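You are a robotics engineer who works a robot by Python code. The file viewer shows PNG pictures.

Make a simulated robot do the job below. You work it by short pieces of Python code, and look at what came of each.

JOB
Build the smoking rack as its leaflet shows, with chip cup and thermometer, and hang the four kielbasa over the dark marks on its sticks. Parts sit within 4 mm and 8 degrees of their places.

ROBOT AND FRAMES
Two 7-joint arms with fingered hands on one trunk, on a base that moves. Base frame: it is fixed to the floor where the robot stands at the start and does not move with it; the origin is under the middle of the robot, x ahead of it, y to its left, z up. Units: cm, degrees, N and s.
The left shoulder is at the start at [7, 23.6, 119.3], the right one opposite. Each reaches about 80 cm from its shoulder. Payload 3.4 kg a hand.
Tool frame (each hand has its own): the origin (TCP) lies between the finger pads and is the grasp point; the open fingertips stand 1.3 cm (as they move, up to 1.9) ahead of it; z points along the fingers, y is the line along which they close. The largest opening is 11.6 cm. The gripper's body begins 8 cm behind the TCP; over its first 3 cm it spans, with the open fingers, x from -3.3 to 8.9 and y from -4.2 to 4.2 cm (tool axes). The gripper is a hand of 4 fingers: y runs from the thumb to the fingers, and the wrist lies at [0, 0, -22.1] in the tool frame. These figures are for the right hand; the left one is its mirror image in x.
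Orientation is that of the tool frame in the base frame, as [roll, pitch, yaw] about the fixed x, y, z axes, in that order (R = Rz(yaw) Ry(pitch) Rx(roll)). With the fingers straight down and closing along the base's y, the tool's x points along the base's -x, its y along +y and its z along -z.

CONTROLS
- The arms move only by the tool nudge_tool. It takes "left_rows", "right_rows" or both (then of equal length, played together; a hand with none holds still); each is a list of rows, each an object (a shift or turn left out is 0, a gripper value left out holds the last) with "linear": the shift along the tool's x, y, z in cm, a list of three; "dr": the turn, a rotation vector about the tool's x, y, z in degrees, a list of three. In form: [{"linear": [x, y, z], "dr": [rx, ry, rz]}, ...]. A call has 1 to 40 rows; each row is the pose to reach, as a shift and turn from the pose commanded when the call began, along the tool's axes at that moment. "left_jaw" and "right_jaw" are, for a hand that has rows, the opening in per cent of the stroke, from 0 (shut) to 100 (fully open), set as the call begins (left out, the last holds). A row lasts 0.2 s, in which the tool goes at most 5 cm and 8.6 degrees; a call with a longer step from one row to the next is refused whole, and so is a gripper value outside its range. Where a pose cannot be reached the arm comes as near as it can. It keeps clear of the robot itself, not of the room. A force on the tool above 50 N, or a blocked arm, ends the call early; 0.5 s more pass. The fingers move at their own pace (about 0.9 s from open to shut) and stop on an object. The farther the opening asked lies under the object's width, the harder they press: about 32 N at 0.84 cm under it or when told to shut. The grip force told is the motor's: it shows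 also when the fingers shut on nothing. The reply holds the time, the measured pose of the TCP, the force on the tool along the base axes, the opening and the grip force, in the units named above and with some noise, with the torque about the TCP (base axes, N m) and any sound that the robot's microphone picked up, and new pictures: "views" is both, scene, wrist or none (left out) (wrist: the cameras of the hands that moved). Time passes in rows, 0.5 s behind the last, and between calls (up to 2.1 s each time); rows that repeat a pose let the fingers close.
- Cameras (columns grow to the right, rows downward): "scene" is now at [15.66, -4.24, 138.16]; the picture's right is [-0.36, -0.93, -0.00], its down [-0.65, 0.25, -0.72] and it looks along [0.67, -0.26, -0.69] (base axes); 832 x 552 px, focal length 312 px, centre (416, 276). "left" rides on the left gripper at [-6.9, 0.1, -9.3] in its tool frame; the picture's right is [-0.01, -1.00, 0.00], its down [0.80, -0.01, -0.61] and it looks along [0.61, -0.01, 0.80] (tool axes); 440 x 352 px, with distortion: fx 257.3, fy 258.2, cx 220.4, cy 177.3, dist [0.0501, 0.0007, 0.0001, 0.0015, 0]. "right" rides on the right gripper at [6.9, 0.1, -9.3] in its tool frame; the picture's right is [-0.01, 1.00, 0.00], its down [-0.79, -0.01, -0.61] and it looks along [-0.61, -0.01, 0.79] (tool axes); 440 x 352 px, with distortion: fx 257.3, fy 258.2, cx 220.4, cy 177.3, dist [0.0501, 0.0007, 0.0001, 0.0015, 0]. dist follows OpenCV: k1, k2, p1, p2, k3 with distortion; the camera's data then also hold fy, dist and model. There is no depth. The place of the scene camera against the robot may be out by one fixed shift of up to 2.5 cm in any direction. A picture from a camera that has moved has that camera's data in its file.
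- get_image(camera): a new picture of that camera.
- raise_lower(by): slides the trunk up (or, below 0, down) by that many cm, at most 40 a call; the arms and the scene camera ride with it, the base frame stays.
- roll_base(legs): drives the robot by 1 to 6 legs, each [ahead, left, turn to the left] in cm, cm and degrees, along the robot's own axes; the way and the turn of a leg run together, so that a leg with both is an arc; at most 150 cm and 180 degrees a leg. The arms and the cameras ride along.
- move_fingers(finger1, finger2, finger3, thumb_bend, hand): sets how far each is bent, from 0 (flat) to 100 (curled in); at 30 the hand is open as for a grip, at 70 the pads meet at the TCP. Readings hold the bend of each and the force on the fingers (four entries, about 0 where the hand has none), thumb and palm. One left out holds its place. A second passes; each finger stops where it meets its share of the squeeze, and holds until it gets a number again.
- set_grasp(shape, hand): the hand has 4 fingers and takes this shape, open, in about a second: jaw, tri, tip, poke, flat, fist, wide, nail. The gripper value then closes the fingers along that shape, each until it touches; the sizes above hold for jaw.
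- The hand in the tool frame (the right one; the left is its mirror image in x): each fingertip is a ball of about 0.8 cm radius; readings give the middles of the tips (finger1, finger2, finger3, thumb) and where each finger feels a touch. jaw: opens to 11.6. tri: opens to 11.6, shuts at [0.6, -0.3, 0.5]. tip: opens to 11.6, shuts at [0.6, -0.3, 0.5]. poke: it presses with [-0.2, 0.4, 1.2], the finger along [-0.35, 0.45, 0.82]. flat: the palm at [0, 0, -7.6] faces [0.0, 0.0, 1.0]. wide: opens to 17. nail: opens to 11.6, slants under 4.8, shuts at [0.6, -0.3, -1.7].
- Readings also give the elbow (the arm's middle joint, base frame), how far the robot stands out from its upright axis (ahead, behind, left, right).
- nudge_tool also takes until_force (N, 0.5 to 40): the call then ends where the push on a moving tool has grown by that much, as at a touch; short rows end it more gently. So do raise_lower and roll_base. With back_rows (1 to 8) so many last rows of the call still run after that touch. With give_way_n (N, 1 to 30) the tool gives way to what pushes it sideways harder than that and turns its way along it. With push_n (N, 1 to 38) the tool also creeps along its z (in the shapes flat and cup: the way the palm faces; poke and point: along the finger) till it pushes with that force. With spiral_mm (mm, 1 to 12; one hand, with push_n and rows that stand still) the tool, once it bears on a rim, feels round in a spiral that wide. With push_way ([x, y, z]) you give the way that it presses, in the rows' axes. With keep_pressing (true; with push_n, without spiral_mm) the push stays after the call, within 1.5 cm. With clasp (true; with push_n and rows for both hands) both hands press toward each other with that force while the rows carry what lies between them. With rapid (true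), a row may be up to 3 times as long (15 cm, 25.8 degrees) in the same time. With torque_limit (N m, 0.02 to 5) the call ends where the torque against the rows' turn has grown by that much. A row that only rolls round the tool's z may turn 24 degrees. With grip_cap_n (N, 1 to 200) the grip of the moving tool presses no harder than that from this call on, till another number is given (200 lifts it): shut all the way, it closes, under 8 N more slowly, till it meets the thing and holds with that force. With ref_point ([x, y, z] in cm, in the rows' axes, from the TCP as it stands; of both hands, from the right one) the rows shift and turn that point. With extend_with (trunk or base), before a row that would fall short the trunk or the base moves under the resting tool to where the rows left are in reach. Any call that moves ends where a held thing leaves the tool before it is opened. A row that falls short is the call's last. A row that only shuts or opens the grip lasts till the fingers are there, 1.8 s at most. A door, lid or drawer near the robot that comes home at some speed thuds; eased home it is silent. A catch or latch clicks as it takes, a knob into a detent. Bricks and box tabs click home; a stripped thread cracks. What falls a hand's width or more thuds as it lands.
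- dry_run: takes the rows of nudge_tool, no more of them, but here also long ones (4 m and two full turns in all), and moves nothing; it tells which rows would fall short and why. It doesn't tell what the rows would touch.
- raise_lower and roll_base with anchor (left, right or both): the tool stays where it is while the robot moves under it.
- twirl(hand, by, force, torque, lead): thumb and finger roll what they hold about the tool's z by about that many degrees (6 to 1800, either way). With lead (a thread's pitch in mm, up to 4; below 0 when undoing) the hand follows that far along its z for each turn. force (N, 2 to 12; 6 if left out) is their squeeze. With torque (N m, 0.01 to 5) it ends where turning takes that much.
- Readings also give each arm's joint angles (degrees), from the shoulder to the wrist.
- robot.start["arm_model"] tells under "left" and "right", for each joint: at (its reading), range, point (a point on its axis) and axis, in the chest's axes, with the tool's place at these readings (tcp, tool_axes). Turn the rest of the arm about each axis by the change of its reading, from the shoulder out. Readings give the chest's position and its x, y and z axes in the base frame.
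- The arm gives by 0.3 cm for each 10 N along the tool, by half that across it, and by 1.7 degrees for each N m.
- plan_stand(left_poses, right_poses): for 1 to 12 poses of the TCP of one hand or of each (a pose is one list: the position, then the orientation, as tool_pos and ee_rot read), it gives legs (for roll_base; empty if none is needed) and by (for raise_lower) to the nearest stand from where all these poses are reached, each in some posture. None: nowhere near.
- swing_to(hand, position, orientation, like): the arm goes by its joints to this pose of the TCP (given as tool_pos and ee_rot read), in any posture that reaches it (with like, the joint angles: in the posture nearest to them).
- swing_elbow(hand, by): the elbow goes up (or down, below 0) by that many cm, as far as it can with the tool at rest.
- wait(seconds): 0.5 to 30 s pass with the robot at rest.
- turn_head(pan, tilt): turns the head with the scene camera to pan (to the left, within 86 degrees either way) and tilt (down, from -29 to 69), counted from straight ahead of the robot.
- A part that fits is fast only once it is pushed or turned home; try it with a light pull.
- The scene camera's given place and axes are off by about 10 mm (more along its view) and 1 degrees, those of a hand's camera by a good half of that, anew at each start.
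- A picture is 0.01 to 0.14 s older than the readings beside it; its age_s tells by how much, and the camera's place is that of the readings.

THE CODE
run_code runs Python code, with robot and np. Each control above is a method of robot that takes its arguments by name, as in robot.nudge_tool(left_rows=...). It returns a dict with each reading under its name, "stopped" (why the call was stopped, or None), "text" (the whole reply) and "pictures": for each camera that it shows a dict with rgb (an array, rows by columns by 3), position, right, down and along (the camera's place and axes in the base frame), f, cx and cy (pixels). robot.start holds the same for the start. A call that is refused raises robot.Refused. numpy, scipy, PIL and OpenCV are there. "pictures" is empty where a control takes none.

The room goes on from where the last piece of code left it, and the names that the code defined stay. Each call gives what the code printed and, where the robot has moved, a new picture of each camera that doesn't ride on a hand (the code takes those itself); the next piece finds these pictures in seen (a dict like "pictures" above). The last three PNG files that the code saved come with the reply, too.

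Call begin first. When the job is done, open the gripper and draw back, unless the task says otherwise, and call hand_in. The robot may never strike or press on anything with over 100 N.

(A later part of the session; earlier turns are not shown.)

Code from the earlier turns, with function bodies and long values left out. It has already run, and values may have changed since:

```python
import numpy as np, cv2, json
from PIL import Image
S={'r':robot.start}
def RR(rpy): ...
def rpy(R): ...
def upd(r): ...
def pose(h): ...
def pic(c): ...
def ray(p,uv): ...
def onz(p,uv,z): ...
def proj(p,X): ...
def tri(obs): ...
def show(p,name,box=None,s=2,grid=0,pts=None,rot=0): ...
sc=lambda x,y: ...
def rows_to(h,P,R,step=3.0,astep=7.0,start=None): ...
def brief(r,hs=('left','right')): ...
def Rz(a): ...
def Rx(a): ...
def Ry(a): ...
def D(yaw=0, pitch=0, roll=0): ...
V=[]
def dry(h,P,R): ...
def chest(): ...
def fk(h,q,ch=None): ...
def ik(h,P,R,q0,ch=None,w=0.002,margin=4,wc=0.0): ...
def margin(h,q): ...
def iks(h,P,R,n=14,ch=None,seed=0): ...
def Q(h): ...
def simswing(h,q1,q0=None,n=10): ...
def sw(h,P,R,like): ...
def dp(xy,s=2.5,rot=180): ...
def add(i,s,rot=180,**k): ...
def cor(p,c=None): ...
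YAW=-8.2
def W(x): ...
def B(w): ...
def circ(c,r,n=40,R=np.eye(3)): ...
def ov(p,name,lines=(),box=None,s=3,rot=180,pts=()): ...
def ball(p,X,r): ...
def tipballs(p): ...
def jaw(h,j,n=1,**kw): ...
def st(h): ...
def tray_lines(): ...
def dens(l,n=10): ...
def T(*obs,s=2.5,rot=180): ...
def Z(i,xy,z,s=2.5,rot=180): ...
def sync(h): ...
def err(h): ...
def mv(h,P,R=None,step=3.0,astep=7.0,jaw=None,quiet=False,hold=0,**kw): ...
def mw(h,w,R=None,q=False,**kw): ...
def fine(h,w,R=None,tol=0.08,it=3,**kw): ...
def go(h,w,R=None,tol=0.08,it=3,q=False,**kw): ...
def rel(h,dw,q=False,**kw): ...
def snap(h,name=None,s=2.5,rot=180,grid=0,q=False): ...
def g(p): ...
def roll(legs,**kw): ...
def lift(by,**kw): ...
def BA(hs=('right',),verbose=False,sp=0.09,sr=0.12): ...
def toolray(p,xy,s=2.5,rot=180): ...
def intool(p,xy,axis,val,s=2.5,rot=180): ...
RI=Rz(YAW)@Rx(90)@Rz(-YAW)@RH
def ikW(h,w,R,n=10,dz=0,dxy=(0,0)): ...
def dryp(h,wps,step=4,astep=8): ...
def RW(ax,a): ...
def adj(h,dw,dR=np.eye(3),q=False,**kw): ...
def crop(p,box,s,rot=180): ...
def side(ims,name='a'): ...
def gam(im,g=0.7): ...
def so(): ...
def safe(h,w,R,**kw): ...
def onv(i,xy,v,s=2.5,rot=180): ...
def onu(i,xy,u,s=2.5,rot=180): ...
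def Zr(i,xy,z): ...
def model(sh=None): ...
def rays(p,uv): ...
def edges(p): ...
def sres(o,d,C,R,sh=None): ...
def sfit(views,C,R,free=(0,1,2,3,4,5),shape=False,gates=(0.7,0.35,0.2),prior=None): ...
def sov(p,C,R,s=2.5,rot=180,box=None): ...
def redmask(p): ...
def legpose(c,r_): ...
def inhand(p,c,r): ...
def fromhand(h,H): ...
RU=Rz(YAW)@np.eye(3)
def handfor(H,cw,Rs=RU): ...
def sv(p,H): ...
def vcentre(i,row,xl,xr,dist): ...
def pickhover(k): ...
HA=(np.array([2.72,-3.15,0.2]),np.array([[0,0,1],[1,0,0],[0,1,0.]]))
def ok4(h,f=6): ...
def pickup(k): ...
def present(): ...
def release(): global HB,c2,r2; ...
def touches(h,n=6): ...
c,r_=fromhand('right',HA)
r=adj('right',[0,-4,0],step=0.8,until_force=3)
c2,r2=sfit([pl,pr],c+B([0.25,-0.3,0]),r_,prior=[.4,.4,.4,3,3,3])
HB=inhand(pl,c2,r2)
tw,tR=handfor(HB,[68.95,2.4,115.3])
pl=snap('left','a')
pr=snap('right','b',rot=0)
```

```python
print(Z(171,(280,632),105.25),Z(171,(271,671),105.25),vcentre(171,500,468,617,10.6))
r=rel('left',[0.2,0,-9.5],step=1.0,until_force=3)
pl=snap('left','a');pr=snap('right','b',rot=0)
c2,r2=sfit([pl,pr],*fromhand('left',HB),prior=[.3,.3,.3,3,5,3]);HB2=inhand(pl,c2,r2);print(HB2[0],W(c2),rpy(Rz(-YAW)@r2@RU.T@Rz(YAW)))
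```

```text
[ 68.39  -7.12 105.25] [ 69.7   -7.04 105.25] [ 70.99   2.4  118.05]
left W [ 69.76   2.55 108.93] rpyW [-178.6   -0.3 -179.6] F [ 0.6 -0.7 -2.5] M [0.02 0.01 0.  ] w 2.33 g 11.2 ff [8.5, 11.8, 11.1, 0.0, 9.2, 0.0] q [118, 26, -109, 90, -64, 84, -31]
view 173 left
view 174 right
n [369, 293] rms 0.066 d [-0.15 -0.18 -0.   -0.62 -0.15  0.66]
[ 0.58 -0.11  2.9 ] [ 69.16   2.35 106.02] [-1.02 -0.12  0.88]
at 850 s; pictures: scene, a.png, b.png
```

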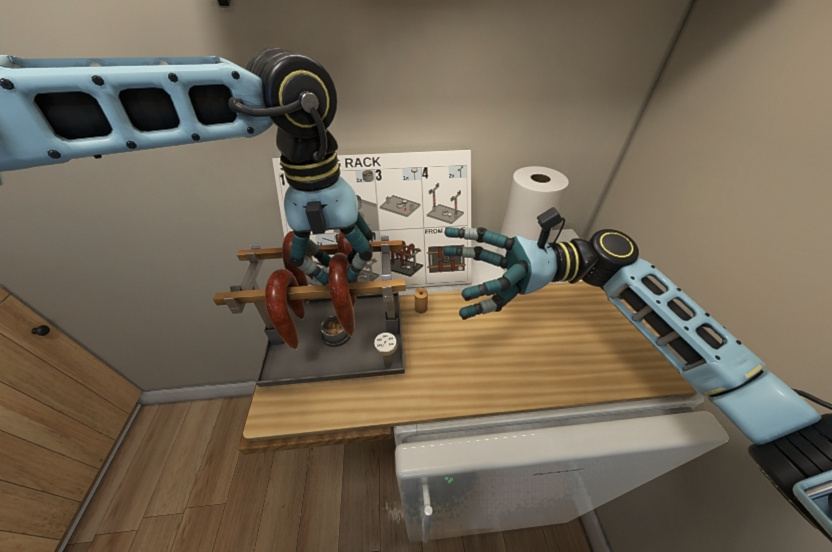

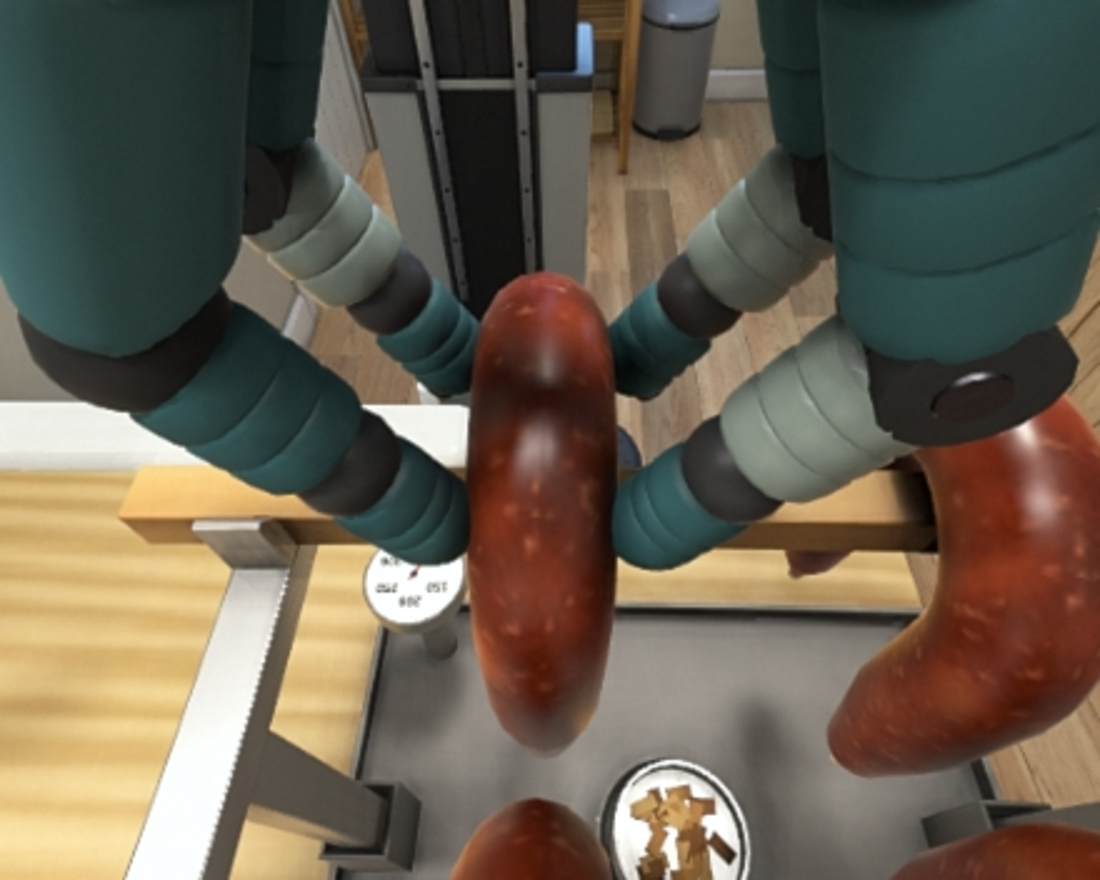

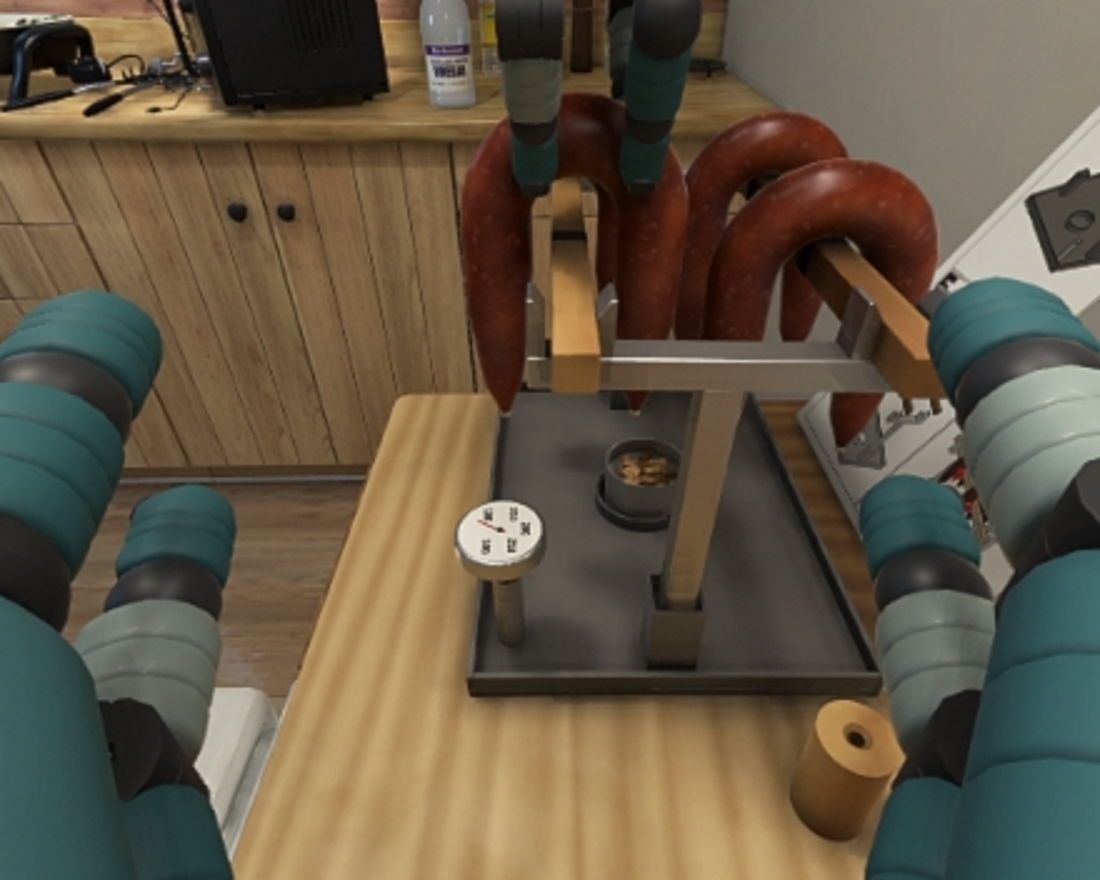

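```python
print(Z(173,(141,466),105.25),Z(173,(119,516),105.25),vcentre(173,500,468,617,10.6))
adj('left',[-0.22,0,-1.2],RW('u',0.0),step=0.3,until_force=3)
pl=snap('left','a');pr=snap('right','b',rot=0)
```

```text
[ 68.29  -7.2  105.25] [ 69.64  -7.12 105.25] [ 71.34   2.46 108.75]
left W [ 69.3    2.53 107.61] rpyW [-178.6   -0.3 -179.6] F [ 0.1 -0.5 -1. ] M [-0.01 -0.02  0.  ] w 2.33 g 12.0 ff [8.4, 11.9, 11.0, 0.0, 9.2, 0.0] q [118, 26, -111, 92, -64, 81, -31]
view 175 left
view 176 right
at 853 s; pictures: scene, a.png, b.png
```

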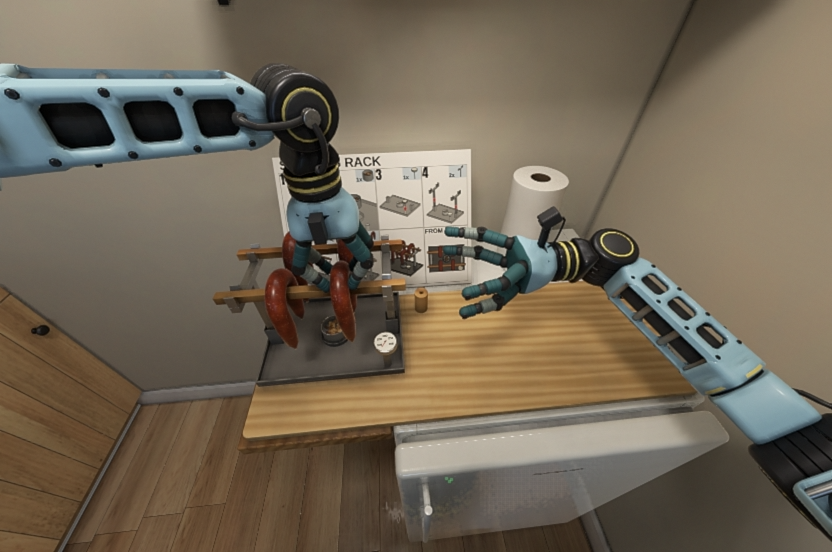

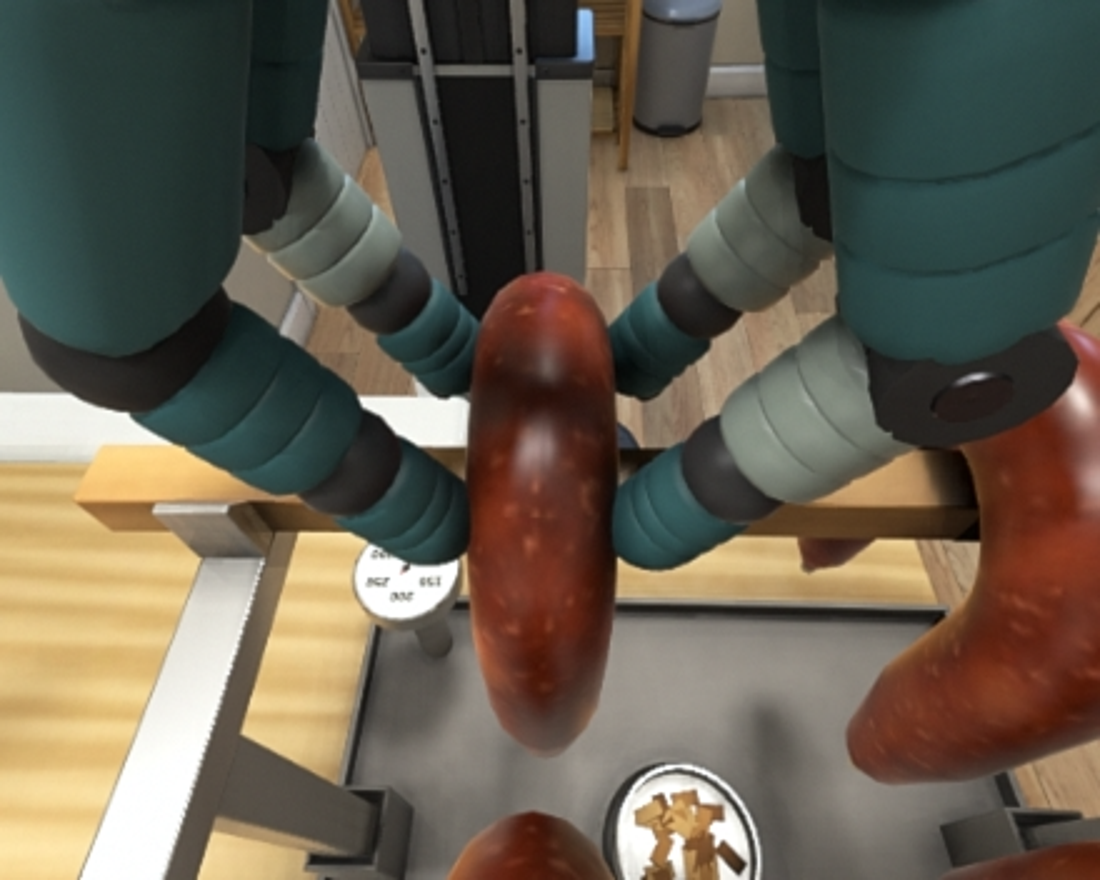

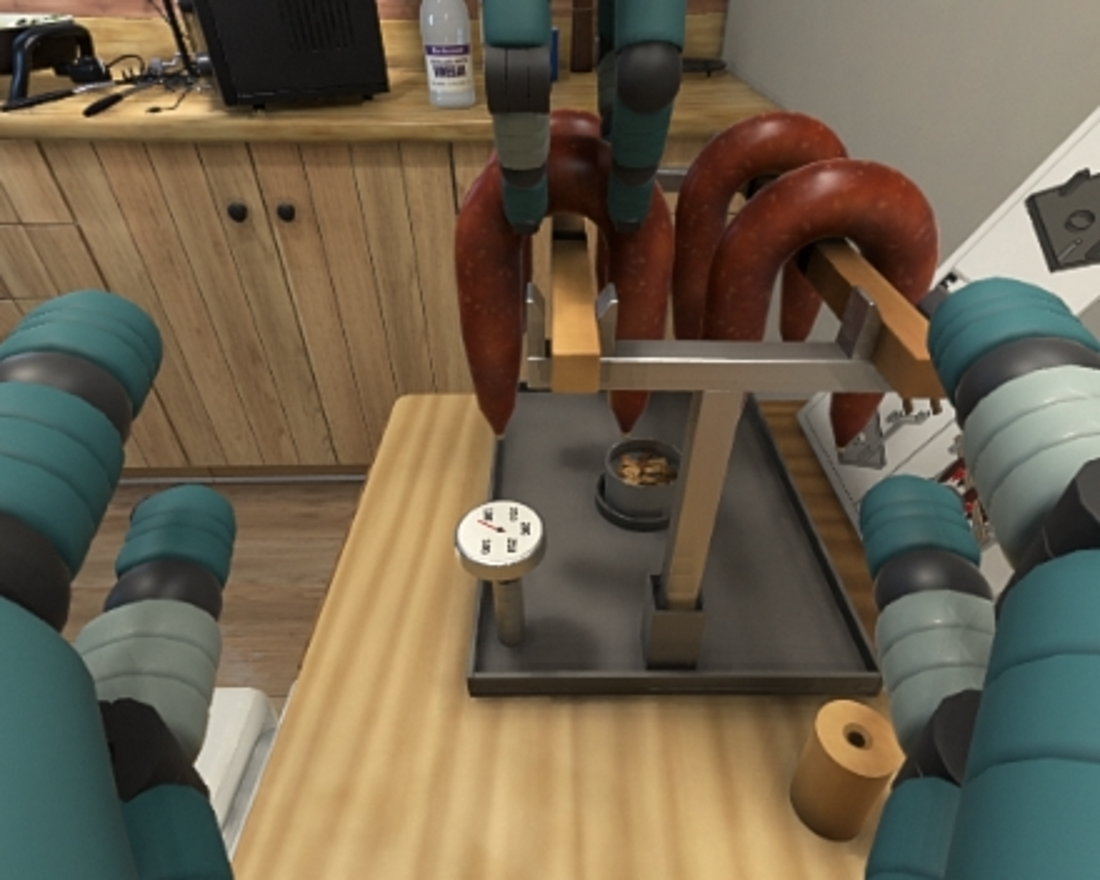

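```python
print(Z(175,(103,446),105.25),Z(175,(74,500),105.25),vcentre(175,500,468,617,10.6))
r=rel('left',[0.1,-0.03,-1.2],step=0.1,until_force=2.5);print(r['stopped'])
upd(robot.wait(seconds=1));st('left');print(S['r']['left_mean force'])
pl=snap('left','a');pr=snap('right','b',rot=0)
```

```text
[ 68.38  -7.17 105.25] [ 69.74  -7.14 105.25] [ 71.08   2.47 107.46]
RESYNC stopped in row 12 (left hand): the force on the tool changed by as much as was asked; the commanded pose now lies on the row's line, as far along as the tool got [-0.16 -0.    0.65 -0.41 -0.54 -0.26]
left W [ 69.62   2.35 106.82] rpyW [-178.6   -0.3 -179.6] F [-0.4 -0.6 -0.4] M [-0.03 -0.   -0.04] w 2.33 g 12.3 ff [8.9, 11.6, 10.8, 0.0, 10.1, 0.1] q [117, 26, -111, 91, -65, 81, -31]
stopped in row 12 (left hand): the force on the tool changed by as much as was asked; the commanded pose now lies on the row's line, as far along as the tool got
left W [ 69.61   2.36 106.82] rpyW [-178.6   -0.3 -179.6] F [-0.9 -0.5 -0.9] M [ 0.01 -0.02  0.  ] w 2.33 g 11.7 ff [8.9, 11.6, 10.8, 0.0, 9.9, 0.1] q [117, 26, -111, 91, -65, 81, -31]
[-0.83, -0.1, -0.39]
view 177 left
view 178 right
at 858 s; pictures: scene, a.png, b.png
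```

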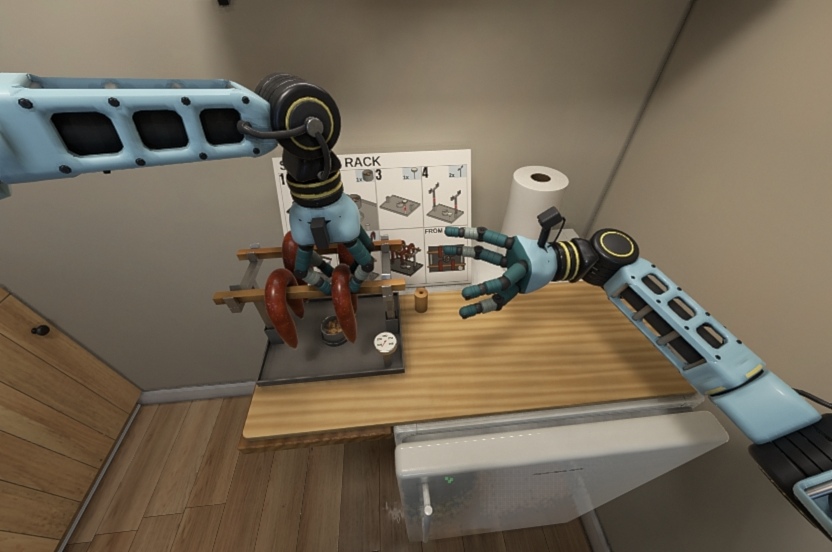

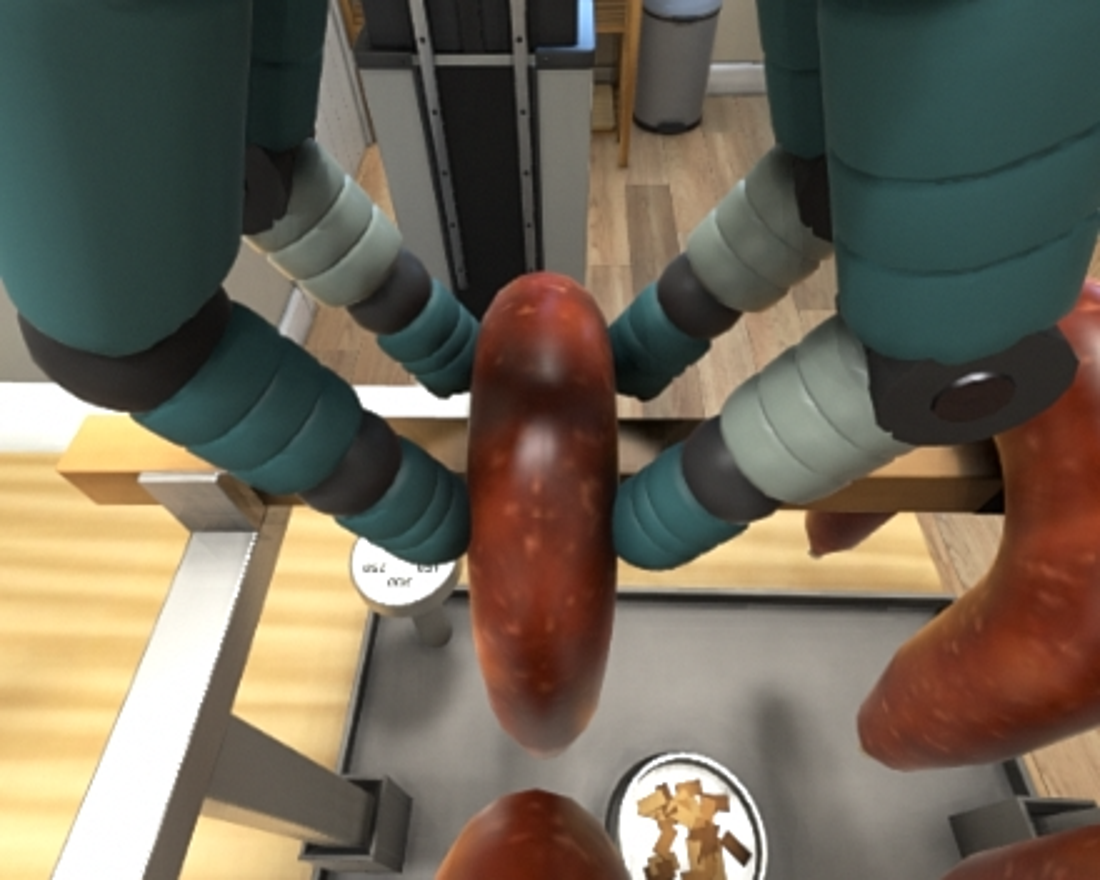

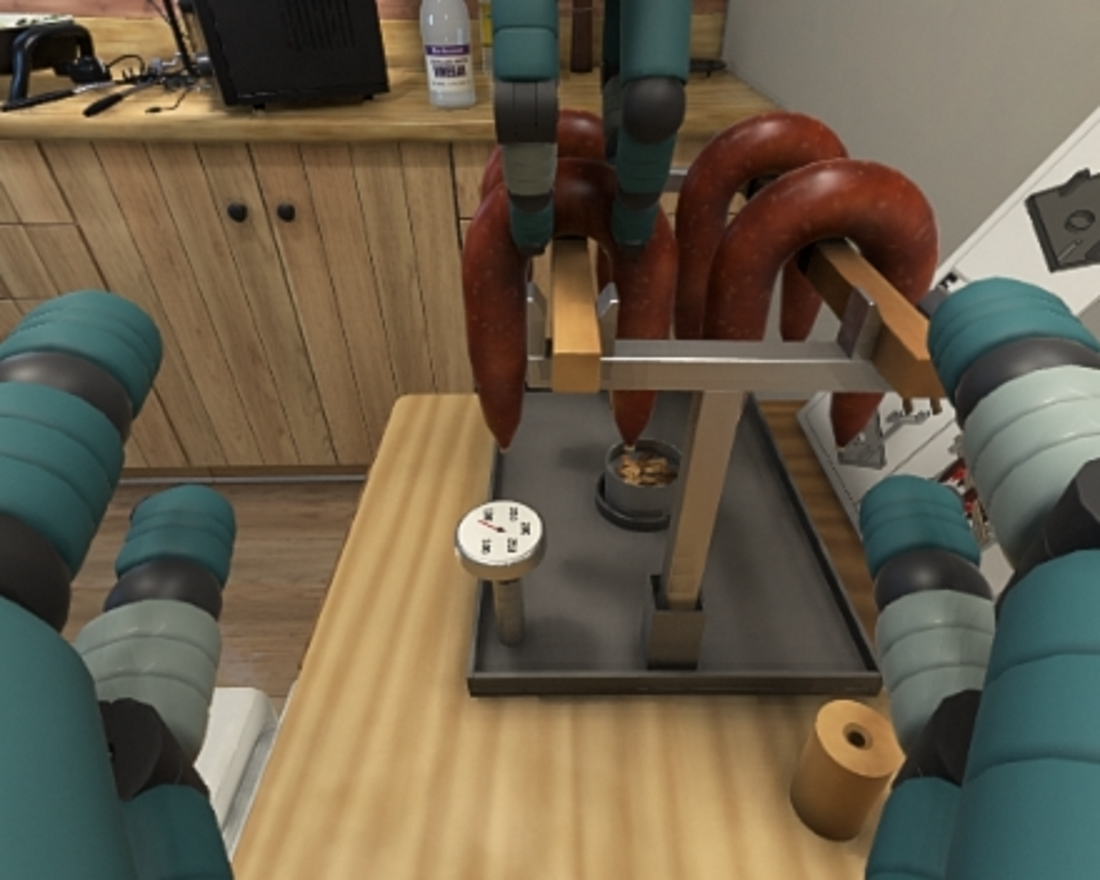

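```python
print(Z(177,(87,416),105.25),Z(177,(55,470),105.25),vcentre(177,500,468,617,10.6))
rel('left',[0,0,-0.06],hold=2)
c,r_=fromhand('left',HB2)
jaw('left',34,5);upd(robot.wait(seconds=1));st('left')
rel('left',[0,0,2],step=0.4,until_force=3);rel('left',[0,0,5],step=1)
pl=snap('left','a');pr=snap('right','b',rot=0)
c,r_=sfit([pl,pr],c,r_,prior=[.4,.4,.2,4,4,4]);print(W(c),rpy(r_@RU.T))
```

```text
[ 68.4   -7.18 105.25] [ 69.74  -7.16 105.25] [ 71.21   2.35 106.6 ]
left W [ 69.62   2.37 106.81] rpyW [-178.6   -0.3 -179.6] F [-0.6 -0.7  0.8] M [-0.01  0.04  0.01] w 2.33 g 11.8 ff [8.9, 11.6, 11.0, 0.0, 10.0, 0.0] q [117, 26, -111, 91, -65, 81, -31]
left W [ 69.65   2.4  106.77] rpyW [-178.6   -0.3 -179.6] F [ 0.1 -1.2  0.1] M [-0.05  0.   -0.04] w 4.07 g 0.1 ff [0.0, 0.0, 0.0, 0.0, 0.0, 0.1] q [117, 26, -111, 91, -65, 81, -31]
left W [ 69.52   2.42 108.84] rpyW [-178.6   -0.3 -179.6] F [-0.6 -0.3 -0.2] M [-0.01 -0.03 -0.02] w 4.07 g 0.0 ff [0.0, 0.0, 0.0, 0.0, 0.1, 0.0] q [119, 26, -110, 90, -64, 83, -31]
left W [ 69.52   2.47 113.71] rpyW [-178.6   -0.3 -179.6] F [ 0.  -0.3 -0.5] M [-0.01 -0.02 -0.03] w 4.07 g 0.0 ff [0.0, 0.1, 0.1, 0.1, 0.0, 0.0] q [122, 25, -107, 86, -60, 89, -33]
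view 179 left
view 180 right
n [256, 274] rms 0.075 d [-0.54  0.09 -0.01  0.23 -1.02 -0.61]
[ 68.49   2.28 103.91] [-0.95 -1.01  0.26]
at 865 s; pictures: scene, a.png, b.png
```

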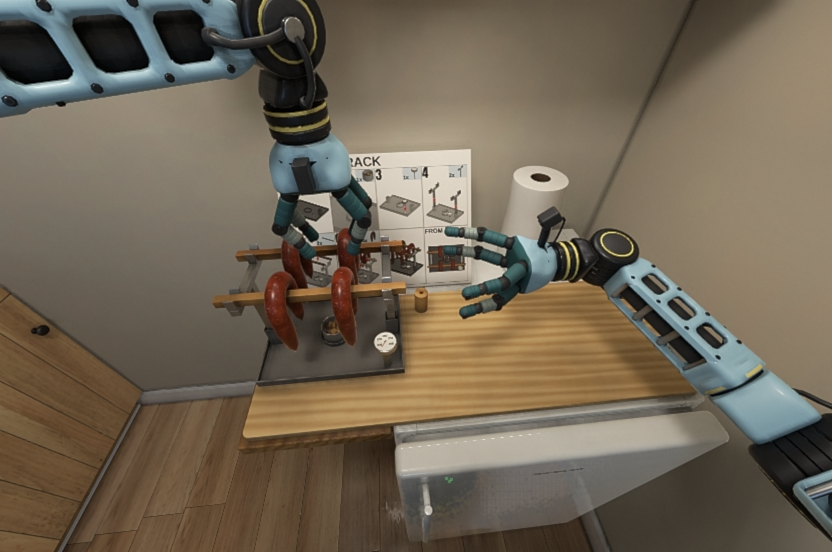

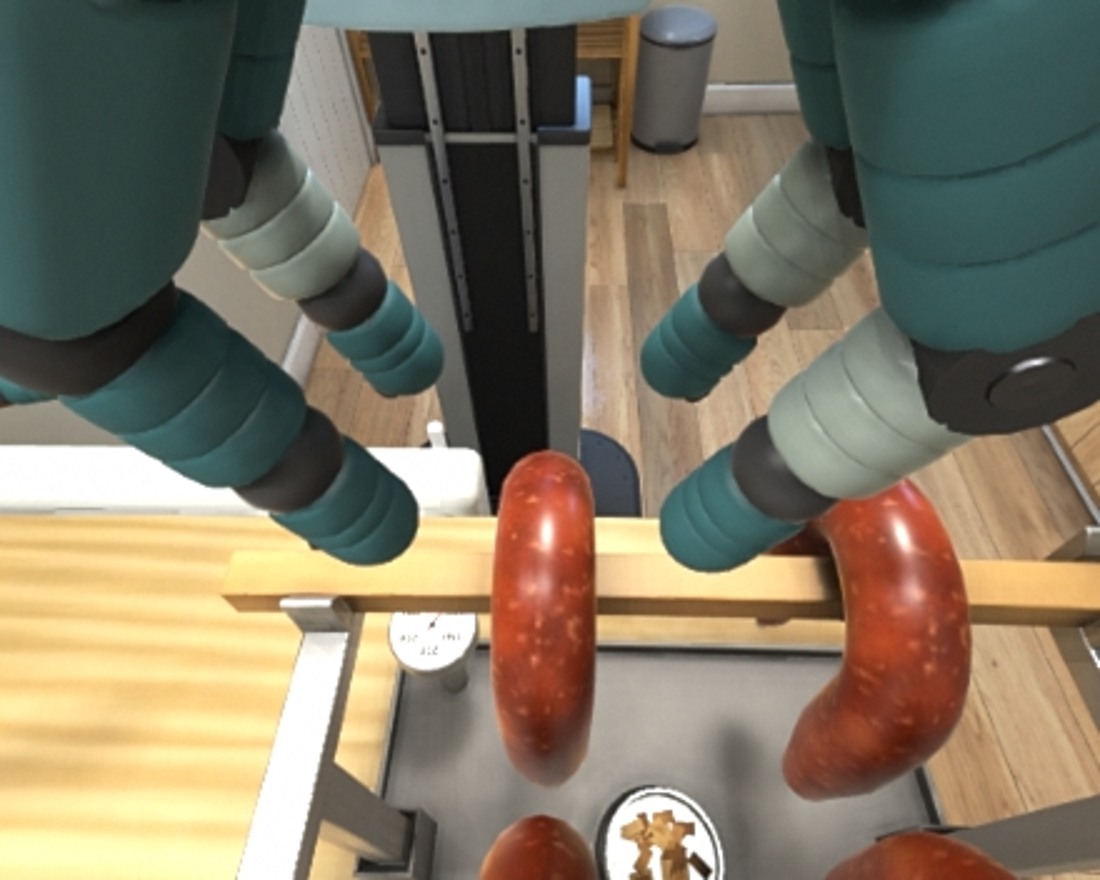

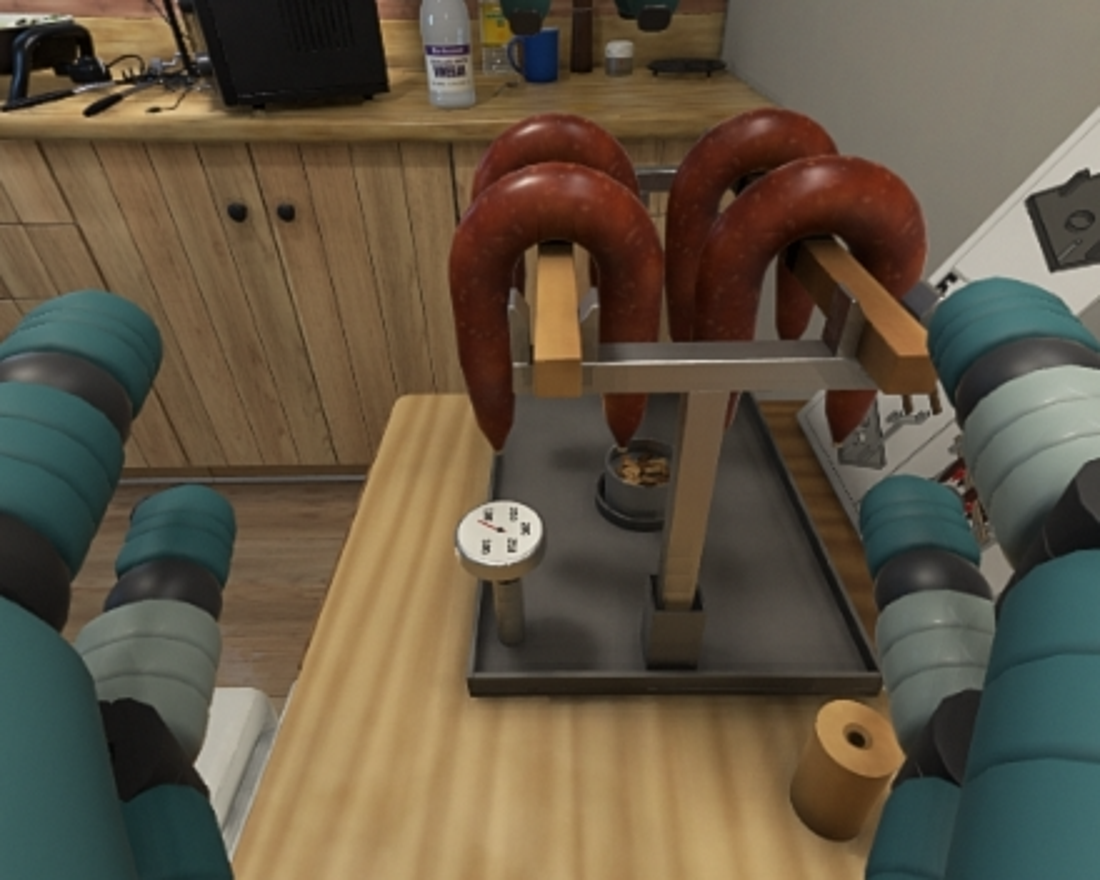

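```python
safe('left',[66,4,118],D(0));safe('left',[58,28,116],D(0))
go('right',[73.9,-16,108],RI)
pr=snap('right','a',rot=0)
go('right',[73.9,-18,100],RI,step=2,until_force=3)
pr=snap('right','b',rot=0)
```

```text
2 every row is in reach
left W [ 65.89   3.88 117.76] rpyW [ 180.    -0.1 -180. ] F [ 0.3 -0.2 -0.3] M [-0.   -0.04  0.03] w 4.07 g 0.0 ff [0.0, 0.1, 0.1, 0.0, 0.0, 0.0] q [128, 29, -105, 93, -57, 94, -30]
7 every row is in reach
left W [ 58.17  28.1  116.07] rpyW [ 180.    -0.2 -180. ] F [-1.2  0.4 -0.9] M [ 0.03 -0.02 -0.02] w 4.07 g 0.1 ff [0.0, 0.0, 0.0, 0.0, 0.0, 0.0] q [136, 78, -107, 116, -69, 111, -50]
right W [ 73.92 -16.03 108.03] rpyW [-77.7 -89.9 -12.1] F [ 0.1 -0.3  0.3] M [-0.03  0.01  0.  ] w 11.5 g 0.0 ff [0.1, 0.0, 0.1, 0.1, 0.0, 0.0] q [37, 35, -28, 79, 132, -75, 11]
view 181 right
right W [ 73.95 -18.09 100.07] rpyW [-74.2 -89.9 -15.7] F [-0.6  1.  -0.2] M [ 0.03 -0.04  0.  ] w 11.5 g 0.0 ff [0.1, 0.0, 0.1, 0.0, 0.0, 0.0] q [34, 33, -29, 66, 132, -82, -2]
view 182 right
at 879 s; pictures: scene, a.png, b.png
```

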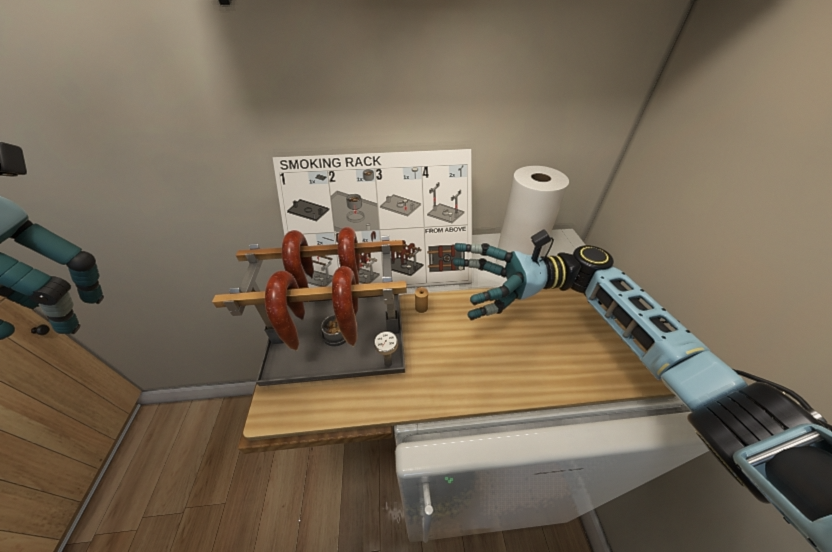

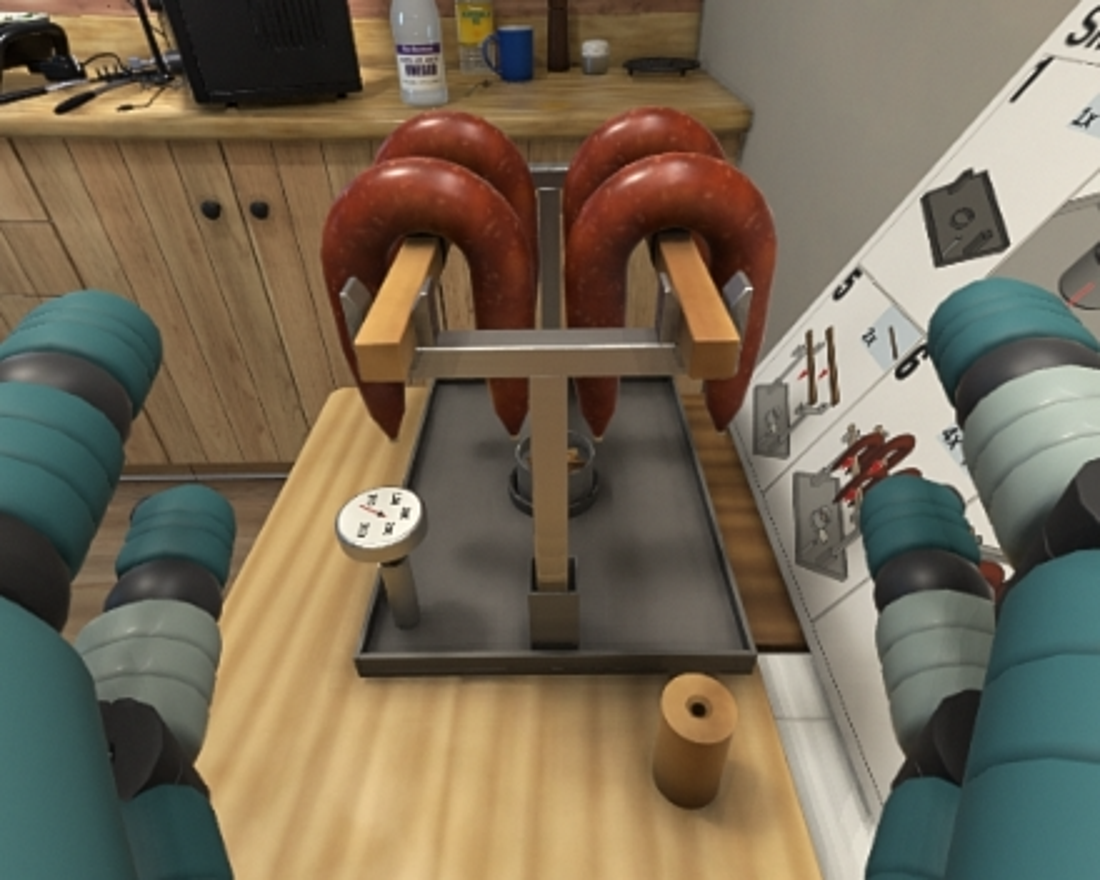

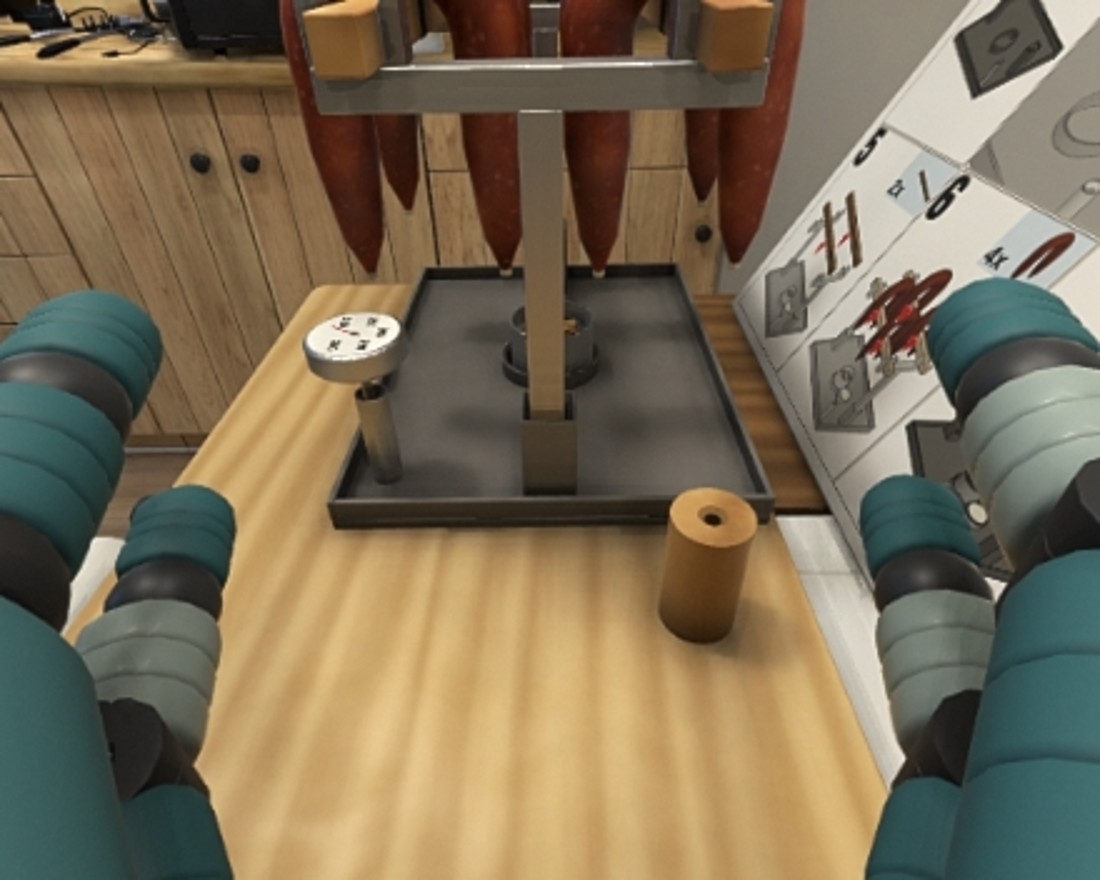

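```python
def onv(i,xy,v,rot=0):
    o,d=ray(cor(V[i]),dp(xy,2.5,rot));o=W(o);d=W(d);return o+d*(v-o[1])/d[1]
for i,pts in ((181,[((356,345),-7.1),((403,345),-7.1),((693,341),-7.1),((739,341),-7.1),((531,380),-4.7),((567,380),-4.7),((529,594),-5.1),((579,594),-5.1),((532,648),-5.1),((578,648),-5.1),((355,656),-6.5),((757,652),-6.5)]),
              (182,[((303,14),-7.1),((359,12),-7.1),((717,8),-7.1),((774,8),-7.1),((518,113),-4.7),((562,113),-4.7),((522,421),-5.1),((577,421),-5.1),((525,493),-5.1),((575,493),-5.1),((328,501),-6.5),((775,496),-6.5)])):
    P=np.array([onv(i,*a) for a in pts]);print(i,'sticks',P[:4].mean(0),P[:2].mean(0)[0],P[2:4].mean(0)[0],'post top',P[4:6].mean(0),'socket top',P[6:8].mean(0),'bottom',P[8:10].mean(0),'tray',P[10:].mean(0),P[10,2]-P[11,2])
show(V[181],'a',box=(190,60,250,270),s=6)
show(V[182],'b',box=(110,110,180,205),s=9)
```

```text
181 sticks [ 73.68  -7.1  105.41] 68.72291391722754 78.64008781543406 post top [ 73.68  -4.7  102.67] socket top [73.72 -5.1  91.75] bottom [73.71 -5.1  87.8 ] tray [73.73 -6.5  89.41] -0.033043604466868715
182 sticks [ 73.72  -7.1  105.34] 68.714269986582 78.71889325598733 post top [ 73.67  -4.7  102.76] socket top [73.78 -5.1  91.88] bottom [73.73 -5.1  88.07] tray [73.77 -6.5  89.03] -0.00010866453703783918
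at 879 s; pictures: a.png, b.png
```

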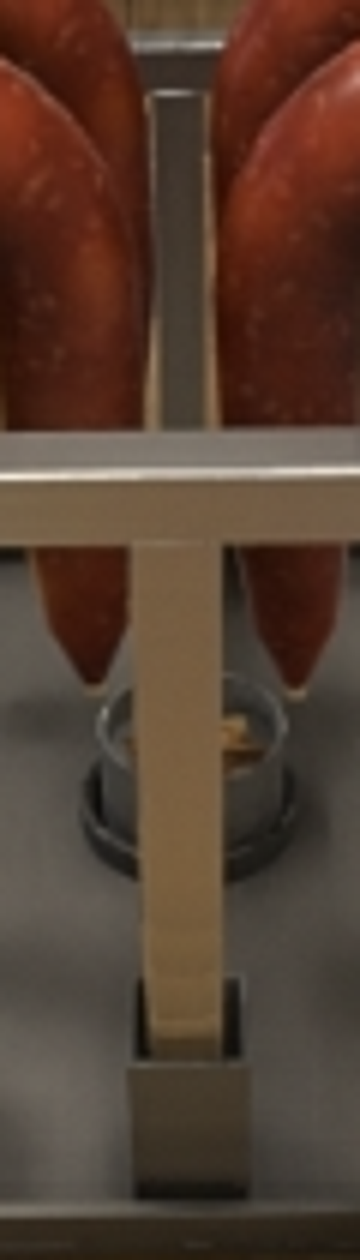

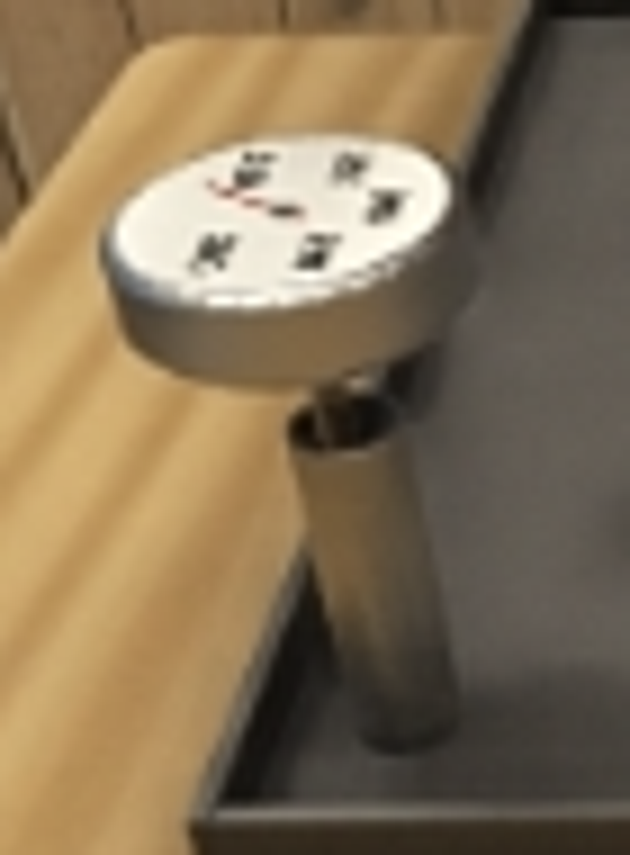

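```python
d=T((181,(380,514.5)),(182,(354.5,333.5)),(180,(501,530)),rot=0)
b=T((181,(406,621)),(182,(387,476)),(180,(511,637)),rot=0)
print(onv(182,(370.3,392.2),b[1]),onv(182,(370.3,392.2),d[1]))
im=Image.new('RGB',(1260,855));
im.paste(crop(V[181],(120,180,190,275),9,rot=0),(0,0));im.paste(crop(V[180],(165,185,235,280),9,rot=0),(630,0));im.save('a.png')
```

```text
W [66.04 -3.09 94.77] [0.05, 0.06, 0.07]
W [66.13 -3.26 87.56] [0.03, 0.06, 0.08]
[66.27 -3.26 92.16] [66.22 -3.09 92.06]
at 879 s; pictures: a.png
```

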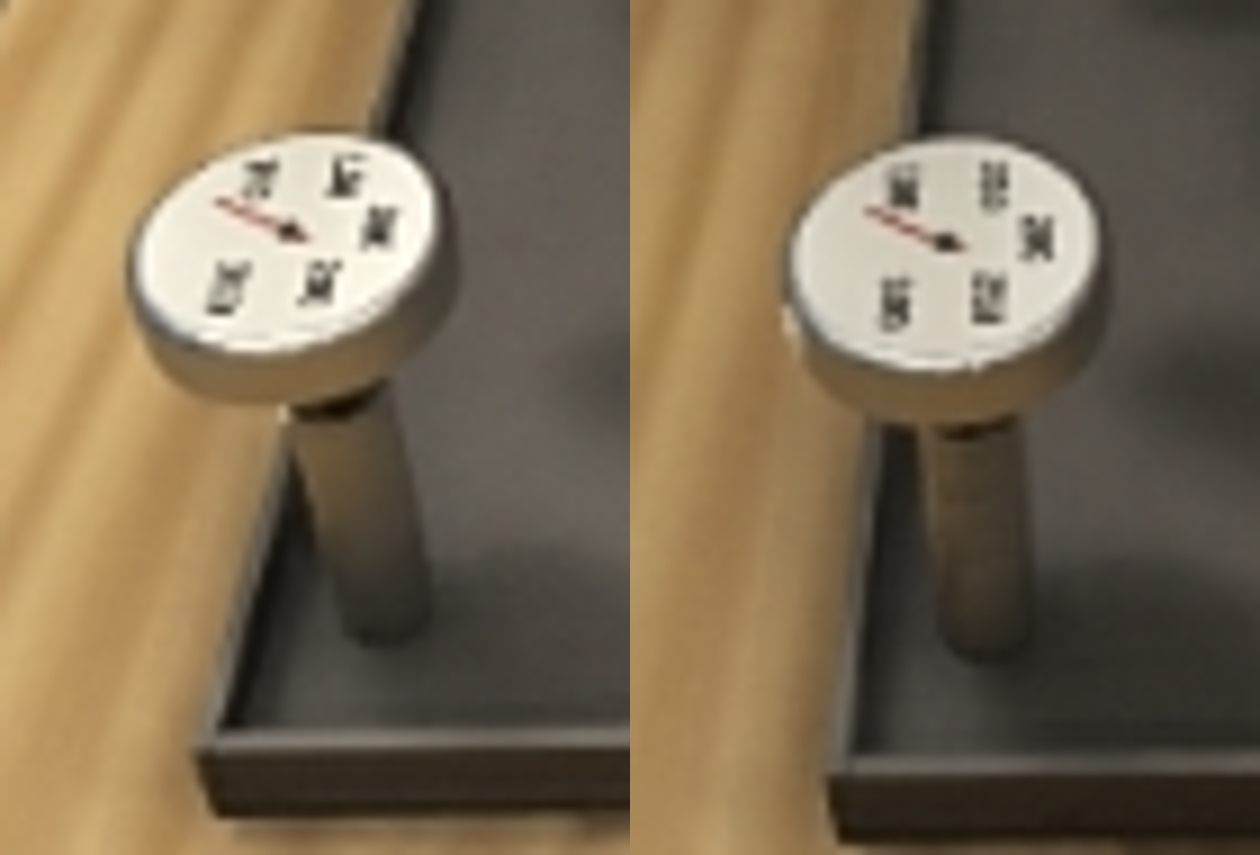

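```python
safe('right',[70,-20,108],RI);safe('right',[64,-20,116],D(0),astep=8)
safe('left',[52,36,114],D(0),jaw=100)
safe('right',[62,7,119],D(0))
pr=snap('right','a')
safe('right',[58,7,113],D(0,10))
pr=snap('right','b')
```

```text
3 every row is in reach
right W [ 69.77 -19.89 107.82] rpyW [-89.8 -90.    0. ] F [-0.3 -0.2 -0.3] M [0.02 0.   0.04] w 11.5 g 0.0 ff [0.0, 0.0, 0.1, 0.0, 0.0, 0.0] q [27, 44, -22, 88, 136, -76, 11]
15 every row is in reach
right W [ 64.02 -19.92 116.01] rpyW [ 179.8   -0.1 -179.7] F [ 0.3  0.  -0.9] M [ 0.01 -0.02  0.  ] w 11.5 g 0.0 ff [0.1, 0.1, 0.1, 0.1, 0.0, 0.0] q [104, 41, -77, 103, 106, -108, -24]
3 left hand would fall short: row 2, 3 (row 2: joint 1, 6 at its end (1 is at the shoulder); short by 1.3 cm and 0.0 degrees; another posture of the arm reaches the last pose; with extend_with the robot looks for a place from which the rows are in reach)
Traceback (most recent call last):
  File "code137", line 2, in <module>
    safe('left',[52,36,114],D(0),jaw=100)
    ~~~~^^^^^^^^^^^^^^^^^^^^^^^^^^^^^^^^^
  File "code61", line 4, in safe
    assert 'every' in r['text']
           ^^^^^^^^^^^^^^^^^^^^
AssertionError
at 884 s; pictures: scene
```

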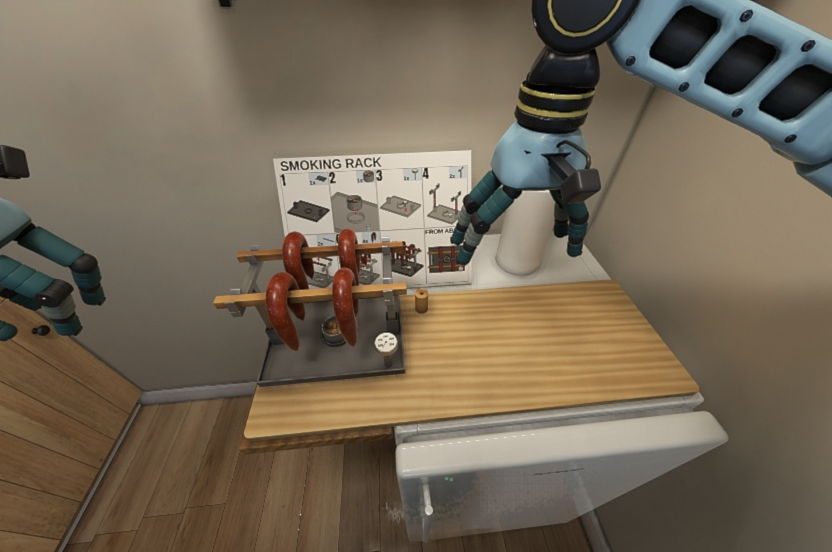

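```python
safe('left',[58,33,111],D(0))
safe('right',[63,7,119],D(0))
pr=snap('right','a')
safe('right',[57,7,111],D(0))
pr=snap('right','b')
```

```text
2 every row is in reach
left W [ 58.02  32.75 110.97] rpyW [-179.9   -0.2 -180. ] F [ 0.2  0.3 -0.5] M [-0.02 -0.   -0.02] w 4.07 g 0.0 ff [0.0, 0.0, 0.0, 0.0, 0.1, 0.0] q [130, 88, -110, 117, -79, 108, -59]
7 every row is in reach
right W [ 62.67   7.09 118.88] rpyW [ 179.8   -0.2 -179.7] F [0.4 0.3 0.4] M [ 0.02 -0.01 -0.02] w 11.5 g 0.1 ff [0.1, 0.1, 0.0, 0.1, 0.0, 0.0] q [116, -13, -84, 56, 112, -103, -17]
view 183 right
3 every row is in reach
right W [ 56.76   6.93 111.06] rpyW [ 179.8    0.  -179.7] F [ 1.2  0.1 -1. ] M [-0.02  0.03  0.  ] w 11.5 g 0.1 ff [0.1, 0.0, 0.1, 0.0, 0.0, 0.0] q [110, -6, -88, 82, 110, -92, -1]
view 184 right
at 890 s; pictures: scene, a.png, b.png
```

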